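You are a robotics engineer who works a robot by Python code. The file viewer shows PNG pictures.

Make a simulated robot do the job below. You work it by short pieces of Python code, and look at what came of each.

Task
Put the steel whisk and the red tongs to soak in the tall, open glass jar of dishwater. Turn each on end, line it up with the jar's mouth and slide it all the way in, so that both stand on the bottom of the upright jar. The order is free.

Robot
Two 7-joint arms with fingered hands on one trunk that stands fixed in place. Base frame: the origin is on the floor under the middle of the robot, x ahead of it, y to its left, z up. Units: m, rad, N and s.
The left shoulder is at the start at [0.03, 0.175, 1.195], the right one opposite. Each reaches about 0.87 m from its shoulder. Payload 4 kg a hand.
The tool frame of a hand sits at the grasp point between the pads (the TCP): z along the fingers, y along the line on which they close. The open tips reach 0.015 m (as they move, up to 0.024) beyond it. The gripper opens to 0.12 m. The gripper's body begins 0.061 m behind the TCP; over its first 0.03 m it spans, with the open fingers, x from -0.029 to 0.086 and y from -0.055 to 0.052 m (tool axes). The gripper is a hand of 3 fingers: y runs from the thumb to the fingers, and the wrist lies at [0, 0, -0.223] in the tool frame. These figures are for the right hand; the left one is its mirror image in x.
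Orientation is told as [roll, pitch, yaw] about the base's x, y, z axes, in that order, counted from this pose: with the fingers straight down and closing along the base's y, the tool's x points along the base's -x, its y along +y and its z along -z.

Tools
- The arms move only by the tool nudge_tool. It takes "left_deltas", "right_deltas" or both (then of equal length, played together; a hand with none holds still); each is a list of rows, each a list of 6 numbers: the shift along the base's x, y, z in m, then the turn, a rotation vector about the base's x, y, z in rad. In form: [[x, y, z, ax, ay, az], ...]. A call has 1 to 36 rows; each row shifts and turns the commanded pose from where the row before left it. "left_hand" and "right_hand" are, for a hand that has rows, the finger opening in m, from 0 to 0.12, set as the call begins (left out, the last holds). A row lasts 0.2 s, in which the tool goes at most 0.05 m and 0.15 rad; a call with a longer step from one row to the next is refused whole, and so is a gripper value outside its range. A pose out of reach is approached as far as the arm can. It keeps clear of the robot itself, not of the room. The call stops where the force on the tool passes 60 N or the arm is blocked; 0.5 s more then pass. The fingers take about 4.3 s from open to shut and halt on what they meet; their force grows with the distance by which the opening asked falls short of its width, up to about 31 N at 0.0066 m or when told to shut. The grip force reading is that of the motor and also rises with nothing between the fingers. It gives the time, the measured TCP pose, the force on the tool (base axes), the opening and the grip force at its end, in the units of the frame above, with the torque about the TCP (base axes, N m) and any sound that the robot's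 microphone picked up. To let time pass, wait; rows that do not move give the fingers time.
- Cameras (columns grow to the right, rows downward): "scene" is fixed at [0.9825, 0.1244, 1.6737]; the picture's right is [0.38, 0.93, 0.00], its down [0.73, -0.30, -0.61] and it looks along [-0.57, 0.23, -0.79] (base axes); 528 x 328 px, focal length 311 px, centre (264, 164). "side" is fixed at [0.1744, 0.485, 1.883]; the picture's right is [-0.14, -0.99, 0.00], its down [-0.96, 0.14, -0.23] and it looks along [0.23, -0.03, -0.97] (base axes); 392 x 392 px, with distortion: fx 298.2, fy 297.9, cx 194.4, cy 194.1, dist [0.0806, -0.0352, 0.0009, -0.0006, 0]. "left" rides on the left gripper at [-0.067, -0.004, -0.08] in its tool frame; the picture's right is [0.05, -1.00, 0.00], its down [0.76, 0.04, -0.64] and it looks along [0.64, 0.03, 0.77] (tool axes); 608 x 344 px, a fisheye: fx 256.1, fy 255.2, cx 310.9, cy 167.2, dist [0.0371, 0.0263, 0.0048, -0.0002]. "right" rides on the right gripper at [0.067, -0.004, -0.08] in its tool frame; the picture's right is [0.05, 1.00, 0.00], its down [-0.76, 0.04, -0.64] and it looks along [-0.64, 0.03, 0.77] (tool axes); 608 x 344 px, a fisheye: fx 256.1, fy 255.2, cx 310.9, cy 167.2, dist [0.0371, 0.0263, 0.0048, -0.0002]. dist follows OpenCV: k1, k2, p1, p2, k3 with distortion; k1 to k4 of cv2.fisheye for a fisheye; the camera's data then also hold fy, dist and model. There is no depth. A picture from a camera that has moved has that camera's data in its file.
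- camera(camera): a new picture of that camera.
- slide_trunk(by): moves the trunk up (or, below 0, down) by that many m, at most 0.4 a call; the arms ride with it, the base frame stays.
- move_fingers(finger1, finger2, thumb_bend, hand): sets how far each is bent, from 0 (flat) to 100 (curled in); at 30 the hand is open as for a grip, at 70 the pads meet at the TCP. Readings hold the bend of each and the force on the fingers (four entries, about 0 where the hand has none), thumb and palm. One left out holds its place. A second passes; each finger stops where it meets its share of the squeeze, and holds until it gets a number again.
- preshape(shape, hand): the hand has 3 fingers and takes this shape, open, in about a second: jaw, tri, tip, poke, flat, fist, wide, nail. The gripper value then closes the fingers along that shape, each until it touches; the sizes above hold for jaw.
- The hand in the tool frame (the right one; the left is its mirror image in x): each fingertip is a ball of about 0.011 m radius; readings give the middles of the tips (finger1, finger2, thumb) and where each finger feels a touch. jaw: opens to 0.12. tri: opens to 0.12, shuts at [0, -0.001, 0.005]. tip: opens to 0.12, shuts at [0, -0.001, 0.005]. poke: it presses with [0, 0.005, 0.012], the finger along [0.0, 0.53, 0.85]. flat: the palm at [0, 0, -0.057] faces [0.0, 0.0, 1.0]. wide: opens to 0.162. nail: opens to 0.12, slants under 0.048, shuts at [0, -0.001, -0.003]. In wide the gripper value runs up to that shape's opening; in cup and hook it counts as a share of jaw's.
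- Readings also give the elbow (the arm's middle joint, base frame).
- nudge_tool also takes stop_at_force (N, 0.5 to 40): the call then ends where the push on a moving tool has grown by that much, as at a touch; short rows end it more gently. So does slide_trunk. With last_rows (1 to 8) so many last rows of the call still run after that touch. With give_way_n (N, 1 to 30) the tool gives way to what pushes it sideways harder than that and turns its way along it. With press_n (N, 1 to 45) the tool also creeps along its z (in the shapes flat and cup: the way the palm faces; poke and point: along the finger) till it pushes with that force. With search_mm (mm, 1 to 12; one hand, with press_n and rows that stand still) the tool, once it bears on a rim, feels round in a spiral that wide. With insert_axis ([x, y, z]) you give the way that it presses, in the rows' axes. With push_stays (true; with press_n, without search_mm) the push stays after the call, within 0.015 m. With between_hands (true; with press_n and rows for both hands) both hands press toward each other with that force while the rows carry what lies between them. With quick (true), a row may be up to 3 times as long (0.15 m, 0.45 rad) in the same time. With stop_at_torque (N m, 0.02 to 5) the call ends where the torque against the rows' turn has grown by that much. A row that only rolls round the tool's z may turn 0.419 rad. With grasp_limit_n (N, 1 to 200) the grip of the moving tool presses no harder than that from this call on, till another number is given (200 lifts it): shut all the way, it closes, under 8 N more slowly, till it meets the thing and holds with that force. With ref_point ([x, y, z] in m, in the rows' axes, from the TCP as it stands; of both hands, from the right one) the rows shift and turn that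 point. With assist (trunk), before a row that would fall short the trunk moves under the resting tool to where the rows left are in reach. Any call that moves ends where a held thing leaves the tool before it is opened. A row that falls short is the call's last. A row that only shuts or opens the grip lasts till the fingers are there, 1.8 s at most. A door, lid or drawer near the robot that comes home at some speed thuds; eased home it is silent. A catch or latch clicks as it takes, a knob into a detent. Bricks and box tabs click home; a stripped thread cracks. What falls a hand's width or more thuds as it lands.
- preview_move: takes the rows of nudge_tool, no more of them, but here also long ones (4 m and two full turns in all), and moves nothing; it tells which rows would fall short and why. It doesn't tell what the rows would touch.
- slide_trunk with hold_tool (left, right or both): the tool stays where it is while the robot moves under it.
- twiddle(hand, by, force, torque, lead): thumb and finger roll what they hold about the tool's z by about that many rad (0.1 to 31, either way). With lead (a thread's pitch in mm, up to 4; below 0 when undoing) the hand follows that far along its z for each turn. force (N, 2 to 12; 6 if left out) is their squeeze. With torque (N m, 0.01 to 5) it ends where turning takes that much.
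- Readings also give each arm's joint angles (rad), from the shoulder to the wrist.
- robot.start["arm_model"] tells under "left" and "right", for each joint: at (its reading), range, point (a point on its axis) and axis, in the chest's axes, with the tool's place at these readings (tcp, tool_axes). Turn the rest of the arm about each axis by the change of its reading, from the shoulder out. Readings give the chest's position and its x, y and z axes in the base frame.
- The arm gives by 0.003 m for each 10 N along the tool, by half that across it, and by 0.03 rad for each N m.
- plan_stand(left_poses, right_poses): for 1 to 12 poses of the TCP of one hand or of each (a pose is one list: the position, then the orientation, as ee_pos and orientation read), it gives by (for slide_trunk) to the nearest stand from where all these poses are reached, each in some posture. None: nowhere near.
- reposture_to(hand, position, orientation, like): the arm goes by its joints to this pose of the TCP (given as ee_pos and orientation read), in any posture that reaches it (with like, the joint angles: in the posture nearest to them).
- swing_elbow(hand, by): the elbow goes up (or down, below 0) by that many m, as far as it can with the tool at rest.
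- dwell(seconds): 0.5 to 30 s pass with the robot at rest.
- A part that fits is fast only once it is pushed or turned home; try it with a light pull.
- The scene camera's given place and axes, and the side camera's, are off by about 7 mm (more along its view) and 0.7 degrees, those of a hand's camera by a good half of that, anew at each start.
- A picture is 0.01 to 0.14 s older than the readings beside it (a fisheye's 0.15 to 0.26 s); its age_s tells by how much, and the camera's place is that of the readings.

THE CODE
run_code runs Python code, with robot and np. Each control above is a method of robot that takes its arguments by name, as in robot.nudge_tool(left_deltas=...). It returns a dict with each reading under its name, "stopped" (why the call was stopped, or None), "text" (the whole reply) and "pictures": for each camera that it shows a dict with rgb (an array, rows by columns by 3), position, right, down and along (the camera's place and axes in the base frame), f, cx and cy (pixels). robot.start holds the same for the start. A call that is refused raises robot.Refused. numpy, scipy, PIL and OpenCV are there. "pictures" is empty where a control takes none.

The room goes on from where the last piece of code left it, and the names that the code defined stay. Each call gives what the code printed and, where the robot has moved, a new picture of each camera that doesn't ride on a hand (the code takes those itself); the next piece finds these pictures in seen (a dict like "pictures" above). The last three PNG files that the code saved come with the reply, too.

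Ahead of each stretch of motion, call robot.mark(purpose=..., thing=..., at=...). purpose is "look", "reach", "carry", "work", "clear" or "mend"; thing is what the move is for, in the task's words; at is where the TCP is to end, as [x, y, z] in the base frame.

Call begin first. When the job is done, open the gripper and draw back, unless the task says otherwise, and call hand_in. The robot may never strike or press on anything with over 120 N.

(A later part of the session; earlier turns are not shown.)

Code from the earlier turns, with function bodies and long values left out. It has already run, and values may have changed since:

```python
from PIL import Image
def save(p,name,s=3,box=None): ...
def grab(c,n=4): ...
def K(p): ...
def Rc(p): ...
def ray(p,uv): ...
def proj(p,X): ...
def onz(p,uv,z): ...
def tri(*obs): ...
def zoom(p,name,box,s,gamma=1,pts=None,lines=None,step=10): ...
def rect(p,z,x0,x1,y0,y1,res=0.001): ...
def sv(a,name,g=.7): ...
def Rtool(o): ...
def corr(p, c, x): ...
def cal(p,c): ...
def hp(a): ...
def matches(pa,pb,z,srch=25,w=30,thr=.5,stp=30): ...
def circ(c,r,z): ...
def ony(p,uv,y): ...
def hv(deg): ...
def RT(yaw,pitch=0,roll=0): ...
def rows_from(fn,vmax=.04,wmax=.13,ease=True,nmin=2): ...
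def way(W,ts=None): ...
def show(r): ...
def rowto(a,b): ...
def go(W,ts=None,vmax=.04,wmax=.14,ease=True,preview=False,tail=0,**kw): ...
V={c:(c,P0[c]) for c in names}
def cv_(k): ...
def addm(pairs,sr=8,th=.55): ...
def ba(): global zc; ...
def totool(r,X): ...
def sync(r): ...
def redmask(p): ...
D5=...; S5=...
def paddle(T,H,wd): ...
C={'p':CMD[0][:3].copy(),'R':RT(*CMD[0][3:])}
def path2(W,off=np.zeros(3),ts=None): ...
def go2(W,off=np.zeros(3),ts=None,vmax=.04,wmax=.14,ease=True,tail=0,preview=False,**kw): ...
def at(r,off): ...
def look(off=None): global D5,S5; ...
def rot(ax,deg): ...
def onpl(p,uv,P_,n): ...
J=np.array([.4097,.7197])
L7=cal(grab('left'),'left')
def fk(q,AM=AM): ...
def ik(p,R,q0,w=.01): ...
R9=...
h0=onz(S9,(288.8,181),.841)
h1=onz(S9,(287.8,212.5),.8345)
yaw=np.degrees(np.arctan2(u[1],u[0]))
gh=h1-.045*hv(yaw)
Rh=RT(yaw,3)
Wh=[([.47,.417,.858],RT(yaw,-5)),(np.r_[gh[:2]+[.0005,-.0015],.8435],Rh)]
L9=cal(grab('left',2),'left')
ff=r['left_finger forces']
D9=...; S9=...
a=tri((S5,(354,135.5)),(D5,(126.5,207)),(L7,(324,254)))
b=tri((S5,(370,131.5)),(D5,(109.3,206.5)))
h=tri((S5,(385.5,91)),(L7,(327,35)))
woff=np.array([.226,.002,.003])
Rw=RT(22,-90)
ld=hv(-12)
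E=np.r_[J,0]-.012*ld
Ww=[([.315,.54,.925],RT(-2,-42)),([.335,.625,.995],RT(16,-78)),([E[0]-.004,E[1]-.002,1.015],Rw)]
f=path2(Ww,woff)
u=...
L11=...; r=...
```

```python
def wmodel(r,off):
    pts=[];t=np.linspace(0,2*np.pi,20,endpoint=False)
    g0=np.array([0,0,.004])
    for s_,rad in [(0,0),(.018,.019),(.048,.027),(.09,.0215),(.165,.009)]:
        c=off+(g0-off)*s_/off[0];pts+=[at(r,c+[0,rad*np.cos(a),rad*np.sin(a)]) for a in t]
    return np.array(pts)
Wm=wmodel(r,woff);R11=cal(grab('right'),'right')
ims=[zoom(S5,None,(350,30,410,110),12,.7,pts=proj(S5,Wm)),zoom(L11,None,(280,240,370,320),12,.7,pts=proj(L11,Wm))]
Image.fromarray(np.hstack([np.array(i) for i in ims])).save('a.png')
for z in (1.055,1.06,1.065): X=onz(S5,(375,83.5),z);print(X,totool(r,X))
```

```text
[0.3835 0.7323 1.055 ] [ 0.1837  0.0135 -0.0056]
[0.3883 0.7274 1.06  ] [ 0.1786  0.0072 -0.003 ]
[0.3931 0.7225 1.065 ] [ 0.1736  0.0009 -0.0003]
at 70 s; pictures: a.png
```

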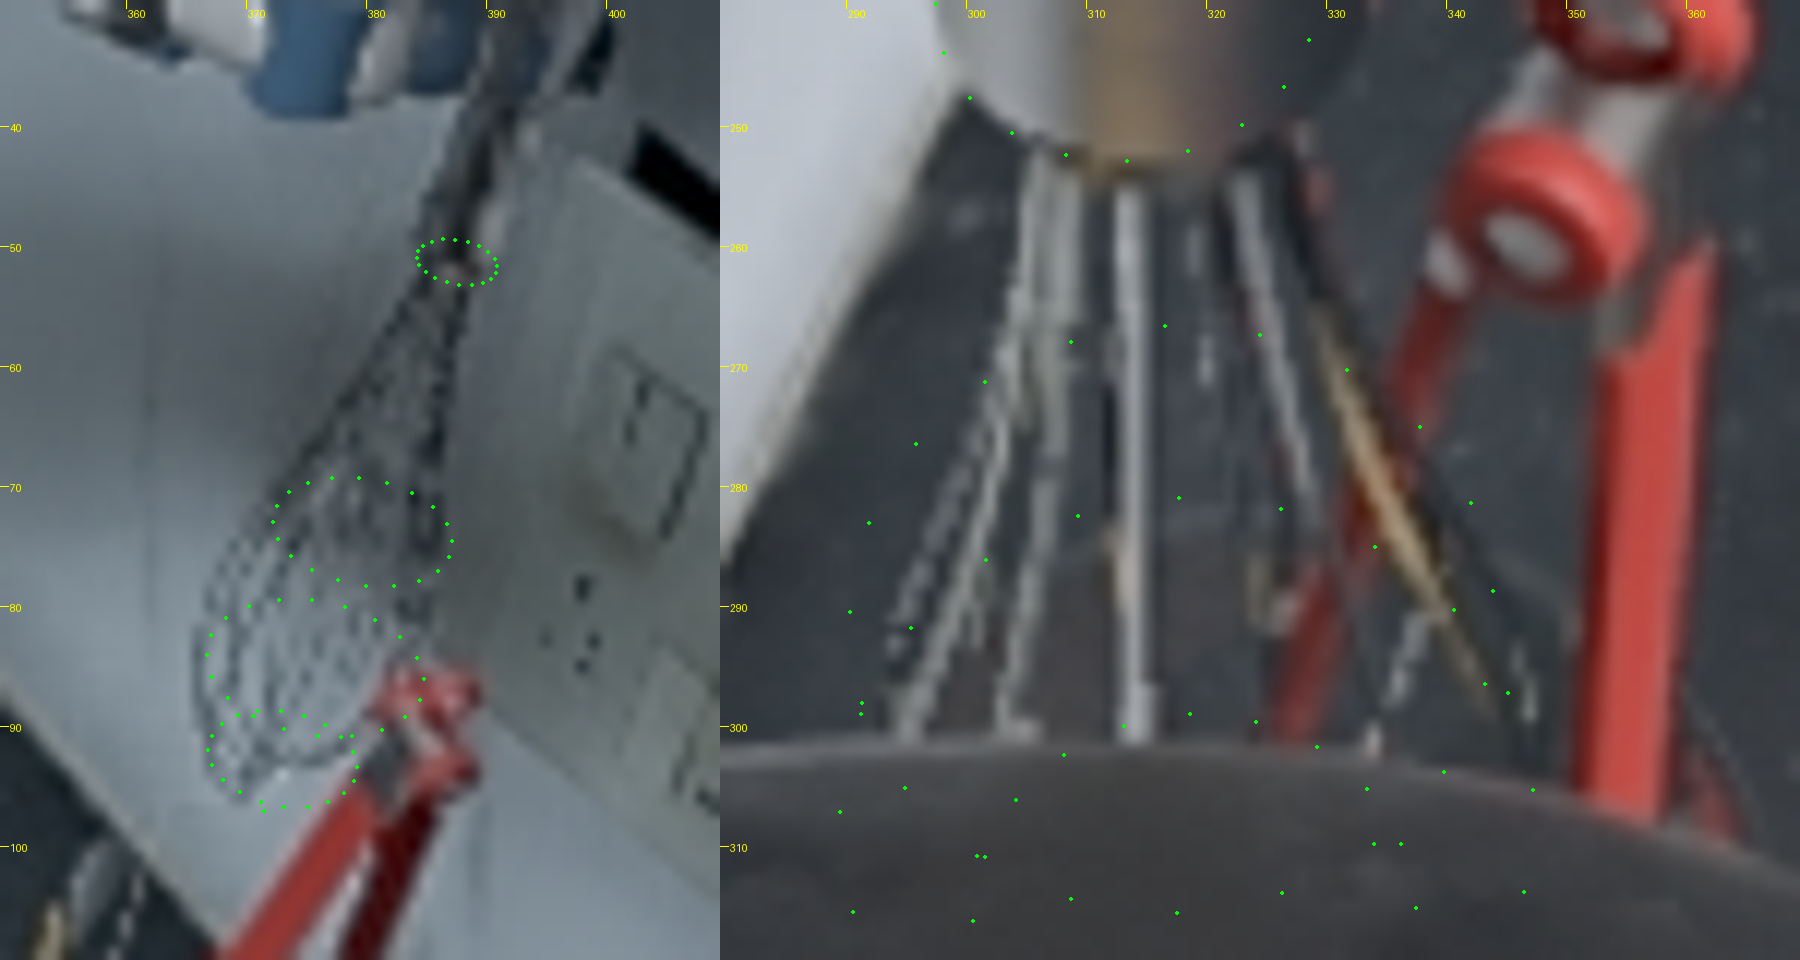

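```python
woff=np.array([.225,.001,-.002]);J3=np.r_[J,0];ld=hv(-10)
la=hv(80)
Rw1=rot(la,-1.5)@Rw;Rw2=rot(la,-8)@Rw
Z=lambda z:np.array([0,0,z])
Wi=[(J3-.0105*ld+Z(.995)+[-.001,-.0025,0],Rw1),(J3-.011*ld+Z(.93)+[-.001,-.002,0],rot(la,-2.5)@Rw),(J3-.008*ld+Z(.853)+[0,-.002,0],Rw2)]
if go2(Wi,woff,[0,.13,.52,1],vmax=.005,wmax=.03,ease=False,preview=True):
    robot.mark(purpose='carry',thing='steel whisk',at=[.374,.724,1.05])
    r=go2(Wi,woff,[0,.13,.52,1],vmax=.005,wmax=.03,ease=False,stop_at_force=2.5);print(at(r,woff),r['left_ft_force'],r['left_moment'])
    if not r['stopped']:
        r=go2([(J3-.008*ld+Z(.82)+[0,-.002,0],Rw2)],woff,vmax=.002,wmax=.03,ease=False,stop_at_force=2.5);print(at(r,woff))
    show(r);look(woff)
    L12=cal(grab('left'),'left');zoom(L12,'b.png',(120,0,520,344),3,.7,step=20,pts=proj(L12,circ(J,.0465,.986)))
```

```text
34 every row is in reach
left fingertips at the last pose, as now bent (base frame): [[0.369, 0.745, 1.089], [0.373, 0.743, 1.059], [0.383, 0.708, 1.076]]
[0.4021 0.722  0.8512] [0.7, -0.1, -1.5] [-0.02, 0.04, 0.0]
STOPPED stopped in row 16 (left hand): the force on the tool changed by as much as was asked; the commanded pose now lies on the row's line, as far along as the tool got
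[0.4037 0.7221 0.8251]
stopped stopped in row 16 (left hand): the force on the tool changed by as much as was asked; the commanded pose now lies on the row's line, as far along as the tool got
time 81.3
left_ee_pos [0.3739, 0.7259, 1.0481]
left_orientation [-2.633, -1.427, 3.017]
left_ft_force [-0.4, -0.3, 0.3]
left_moment [-0.04, 0.01, -0.01]
left_finger_gap 0.0158
left_finger_force 14.8
left_bend [66.0, 66.0, 64.0]
left_finger forces [6.7, 6.6, 0.1, 0.1, 13.8, 0.1]
left_fingertips [[-0.0162, 0.0176, 0.0049], [0.0145, 0.0172, 0.0043], [0.0, -0.0203, 0.0029]]
left_joint angles [0.951, 0.934, -0.546, 1.503, 2.464, 1.583, -0.988]
left_elbow [0.1768, 0.4669, 1.2715]
chest position [0.0007, -0.0005, 1.1925]
["left joints allow a turn about the tool's z of: [2.269, -4.363]", "stopped in row 16 (left hand): the force on the tool changed by as much as was asked; the commanded pose now lies on the row's line, as far along as the tool got"] {'left_touch': [[-0.0154, 0.0091, 0.0058], [0.0156, 0.0081, 0.0048], [-0.0003, -0.0111, 0.0039]], "left joints allow a turn about the tool's z of": [2.269, -4.363], 'stopped in row 16 (left hand)': "the force on the tool changed by as much as was asked; the commanded pose now lies on the row's line, as far along as the tool got"}
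at 81 s; pictures: scene, side, a.png, b.png
```

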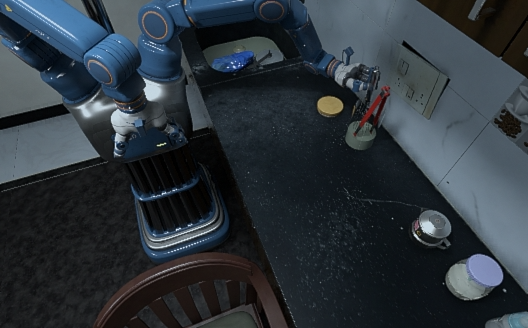

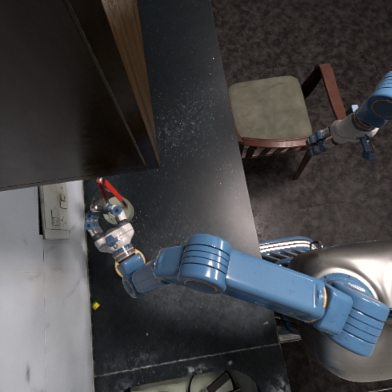

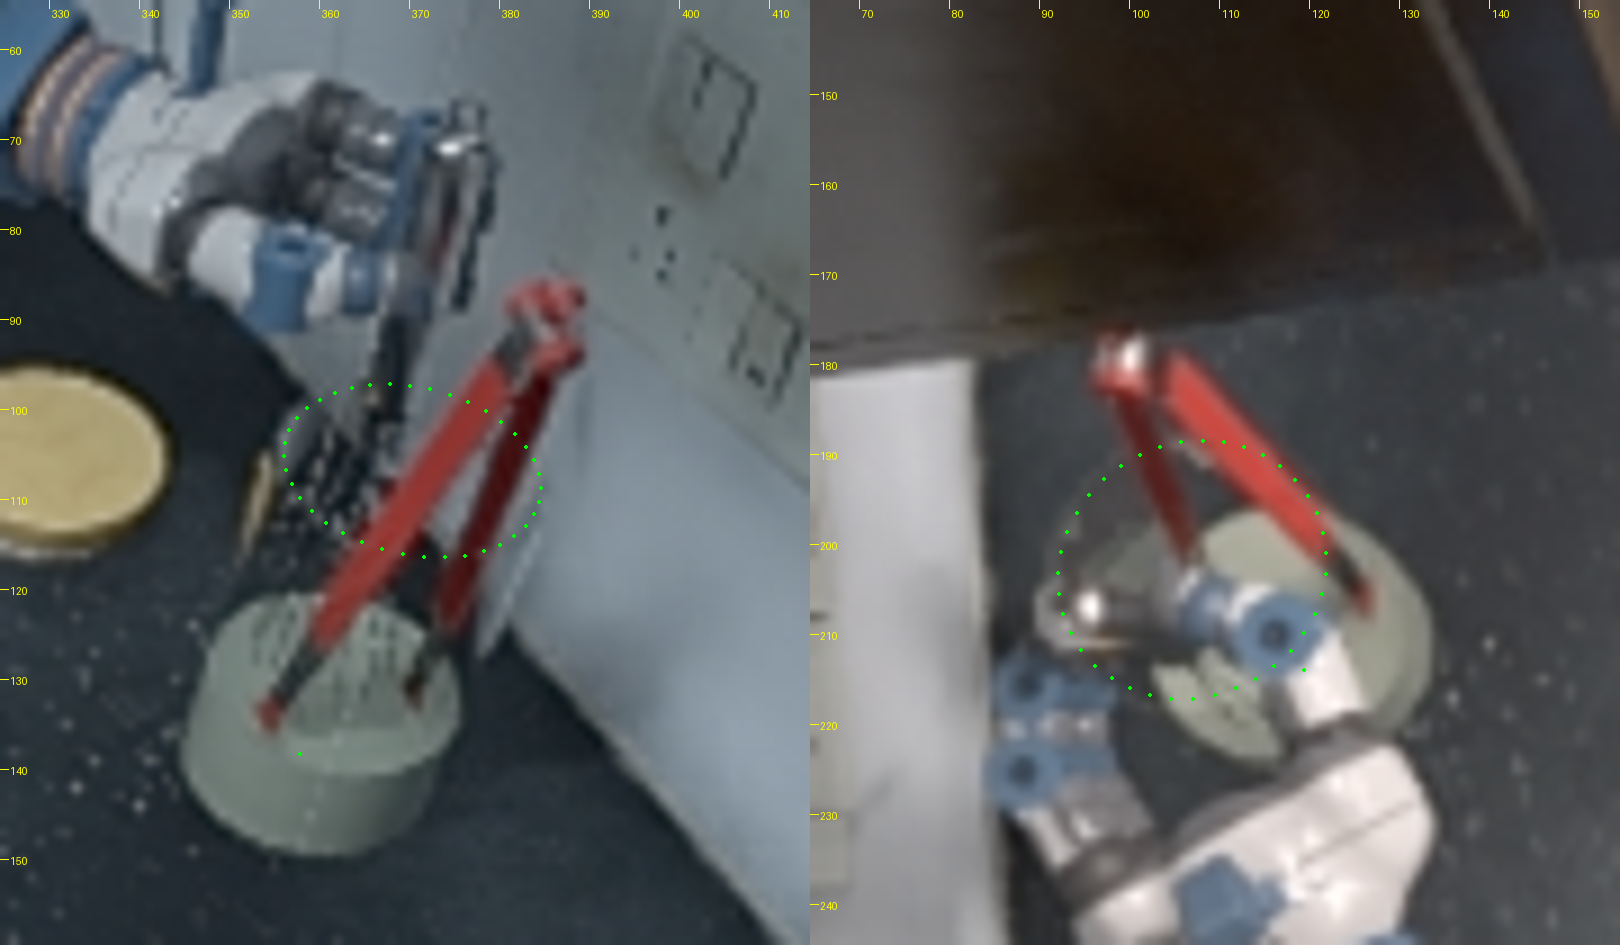

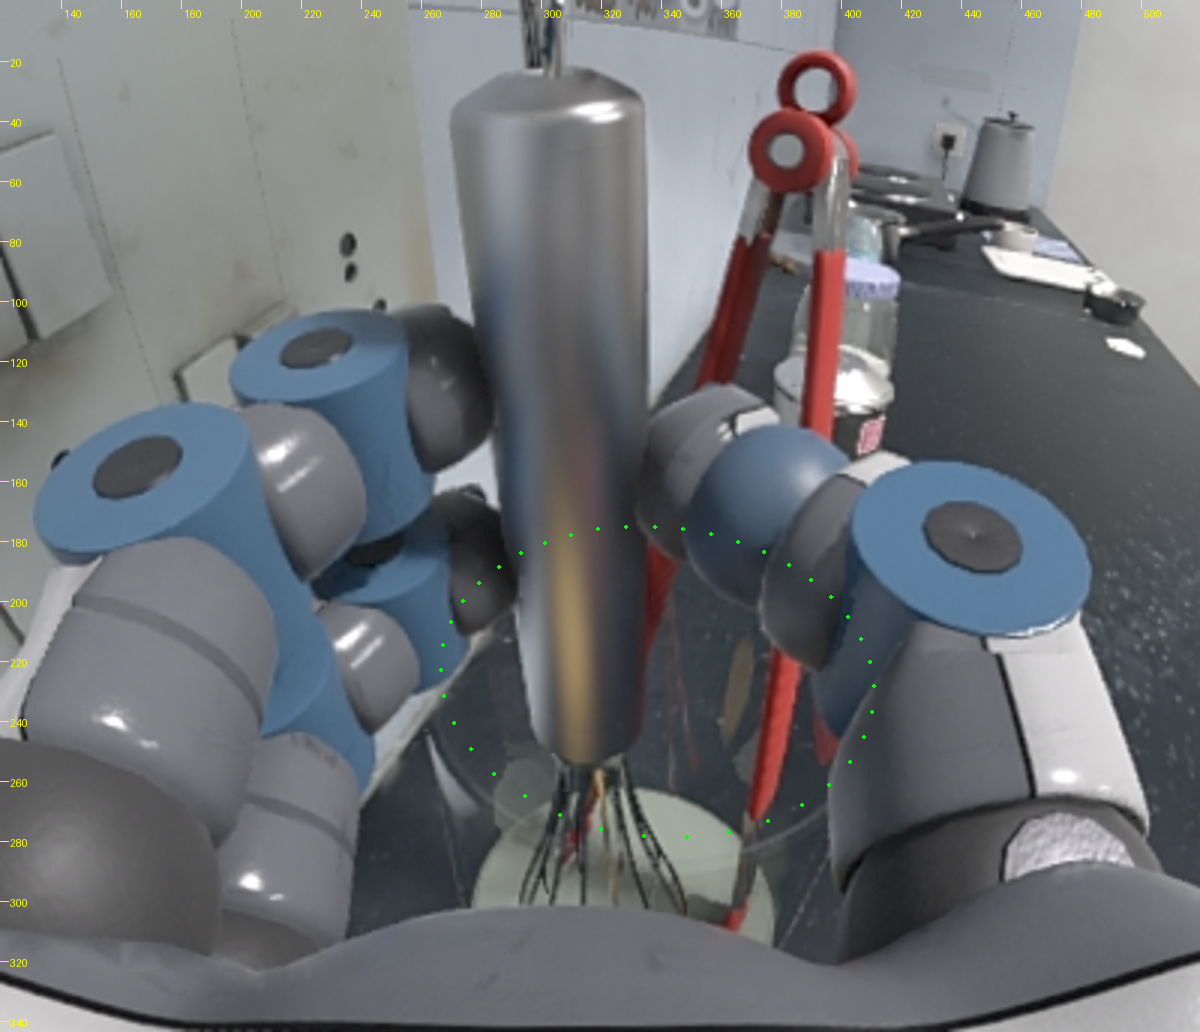

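```python
p1=C['p']-.075*hv(22)+[0,0,.003];p2=C['p']-.13*hv(22)+[0,-.05,.02]
Wr=[(p1,C['R']),(p2,RT(30,-85))]
if go2(Wr,vmax=.025,preview=True):
    robot.mark(purpose='clear',thing='steel whisk',at=[float(x) for x in p2])
    r=robot.nudge_tool(left_deltas=[[0]*6],left_hand=.066);print(r['left_finger_gap'],r['left_finger forces'])
    L12=cal(grab('left',2),'left');zoom(L12,'c.png',(120,0,520,344),2,.7,step=20)
    if max(r['left_finger forces'])<.4:
        r=go2(Wr,vmax=.025,left_hand=.08)
    show(r);look()
    L13=cal(grab('left'),'left');zoom(L13,'b.png',(120,0,520,344),3,.7,step=20,pts=proj(L13,circ(J,.0465,.986)))
```

```text
9 every row is in reach
left fingertips at the last pose, as now bent (base frame): [[0.25, 0.645, 1.083], [0.247, 0.644, 1.052], [0.265, 0.611, 1.067]]
0.0647 [0.1, 0.1, 0.0, 0.1, 0.0, 0.0]
stopped None
time 86.2
left_ee_pos [0.2525, 0.626, 1.0681]
left_orientation [-0.023, -1.479, 0.541]
left_ft_force [0.7, -0.4, 0.2]
left_moment [0.01, -0.01, -0.01]
left_finger_gap 0.0806
left_finger_force 0.0
left_bend [43.0, 44.0, 43.0]
left_finger forces [0.0, 0.0, 0.1, 0.0, 0.1, 0.1]
left_fingertips [[-0.015, 0.0499, 0.0051], [0.015, 0.0498, 0.0047], [0.0002, -0.0516, 0.0035]]
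left_joint angles [0.922, 0.59, -0.675, 2.189, 2.286, 1.649, -1.288]
left_elbow [0.1394, 0.4332, 1.3777]
chest position [0.0002, 0.0012, 1.1923]
["left joints allow a turn about the tool's z of: [2.094, -4.538]"] {"left joints allow a turn about the tool's z of": [2.094, -4.538]}
at 86 s; pictures: scene, side, c.png, a.png, b.png
```

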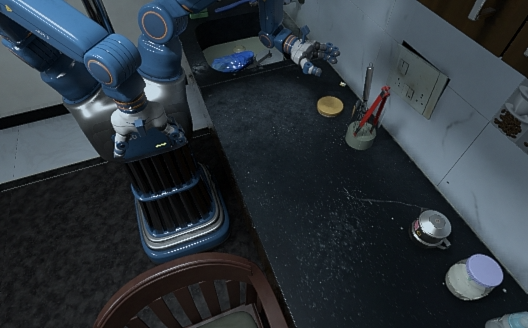

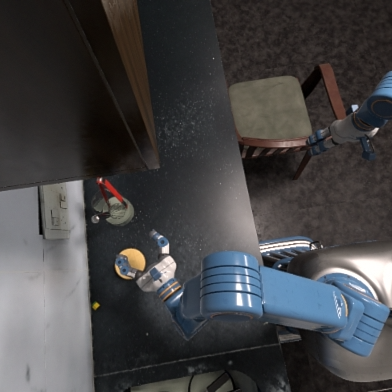

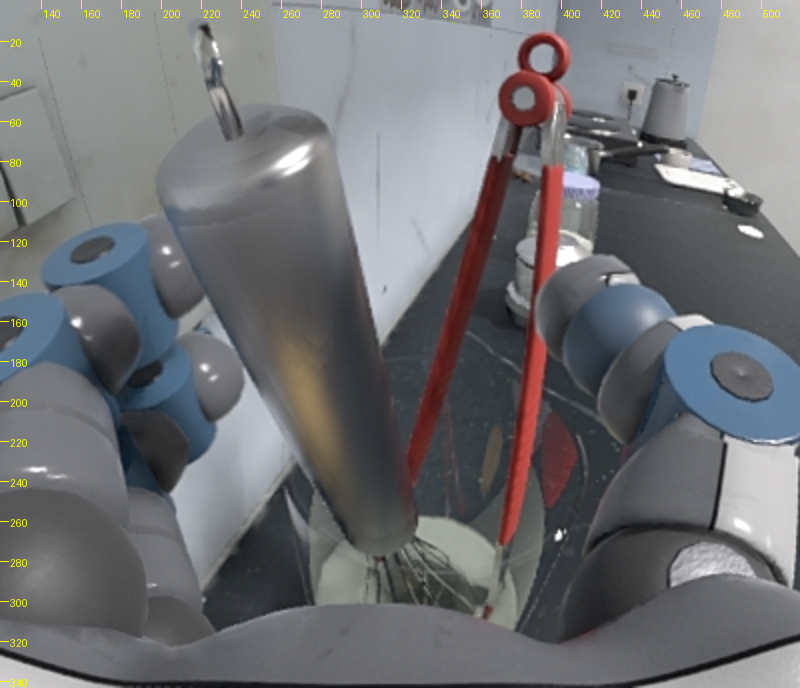

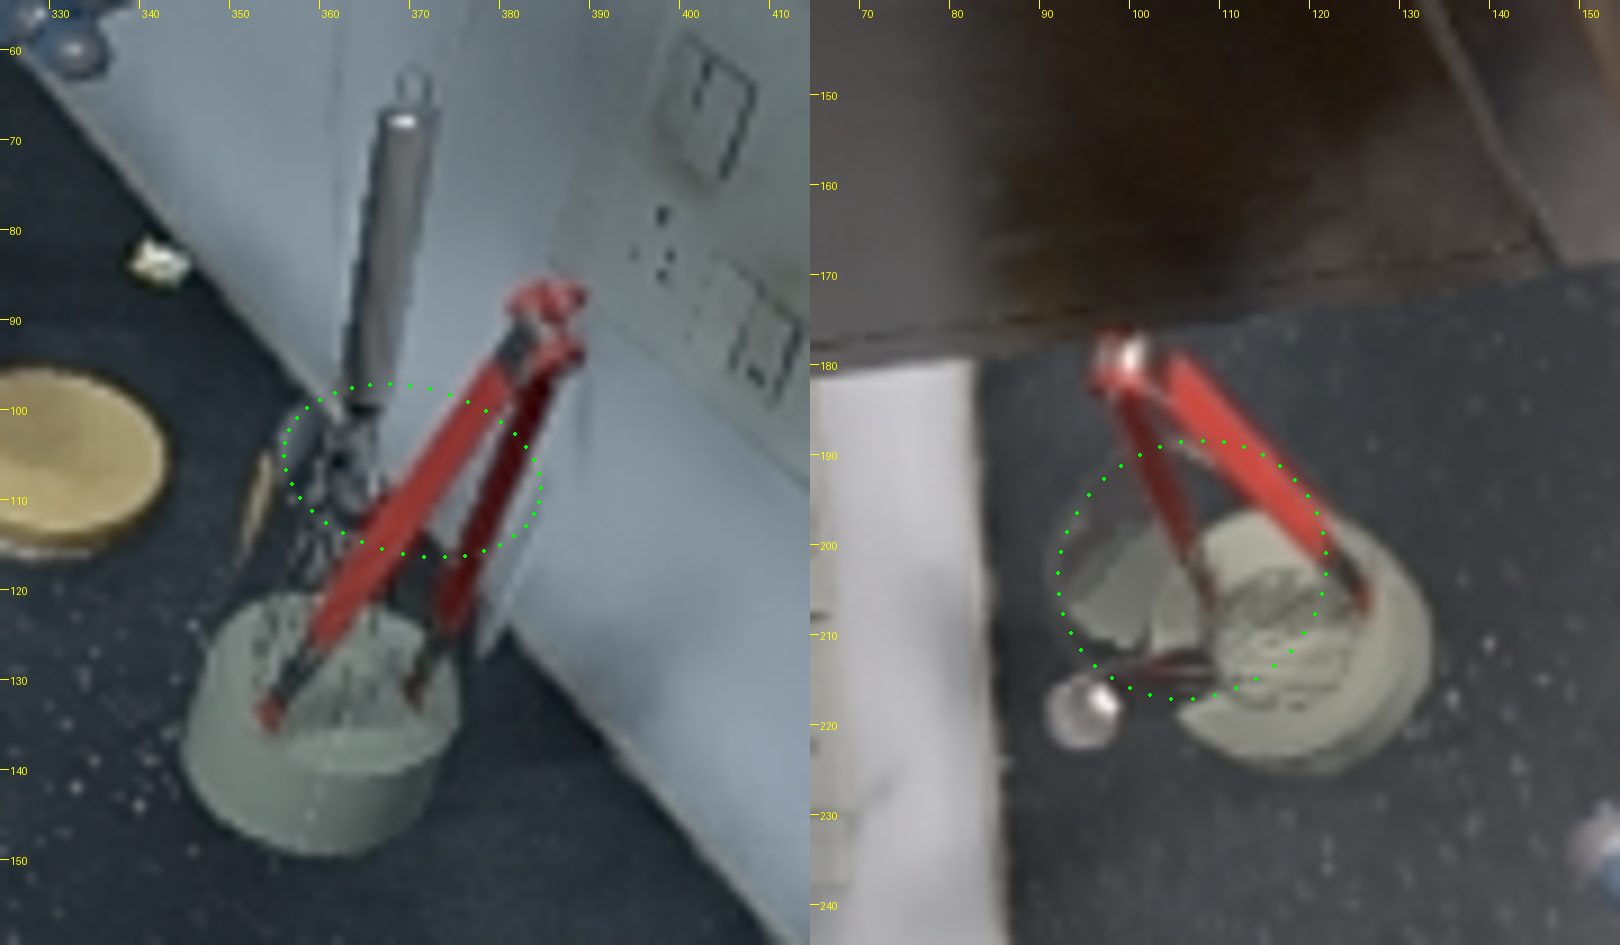

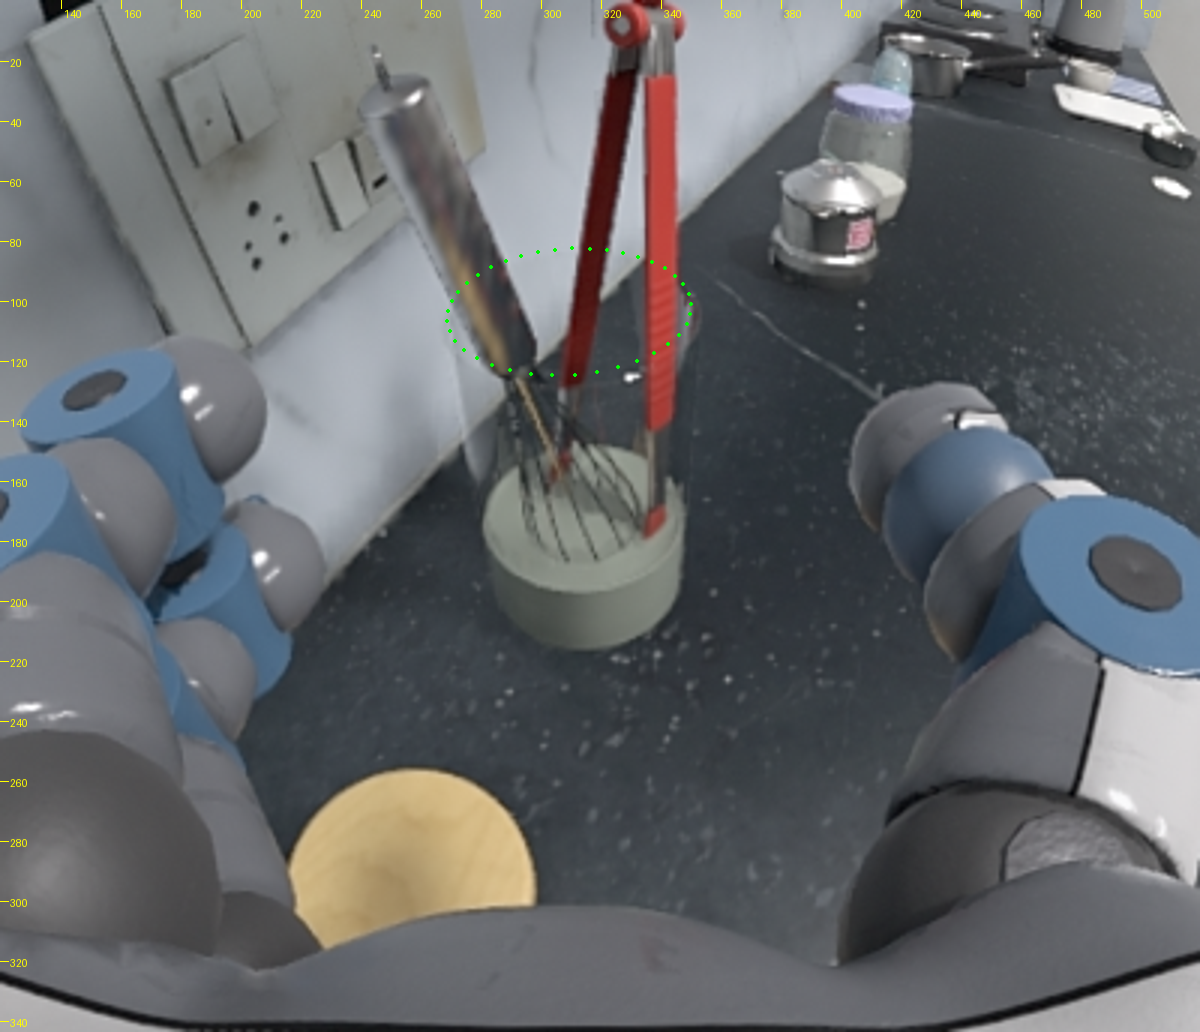

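```python
top,e=tri((S5,(369.9,67.5)),(D5,(94.7,218.5)),(L13,(250.5,31)));neck,e2=tri((S5,(365.3,98.5)),(L13,(290,119)))
u=(neck-top)/np.linalg.norm(neck-top);print(top,e,neck,e2,'whisk tip',top+.271*u)
h,e=tri((S5,(385.5,90.7)),(L13,(334,7.5)));print('hinge',h,e,'tips z',h[2]-.261*np.cos(np.radians(9)))
print('jar',tri((S5,(361.4,130.5)),(L13,(314,173))))
```

```text
[0.3444 0.7289 1.0869] [0.001, 0.0005, 0.0011] [0.3718 0.7232 0.9856] [0.0025, 0.0025] whisk tip [0.4152 0.7142 0.8257]
hinge [0.4531 0.7094 1.0853] [0.0024, 0.0024] tips z 0.8274909522892565
jar (array([0.4071, 0.7196, 0.8694]), [0.0024, 0.0024])
at 86 s; pictures: none, as the robot has not moved
```

Request:
hand_in()

```text
Handed in.
```

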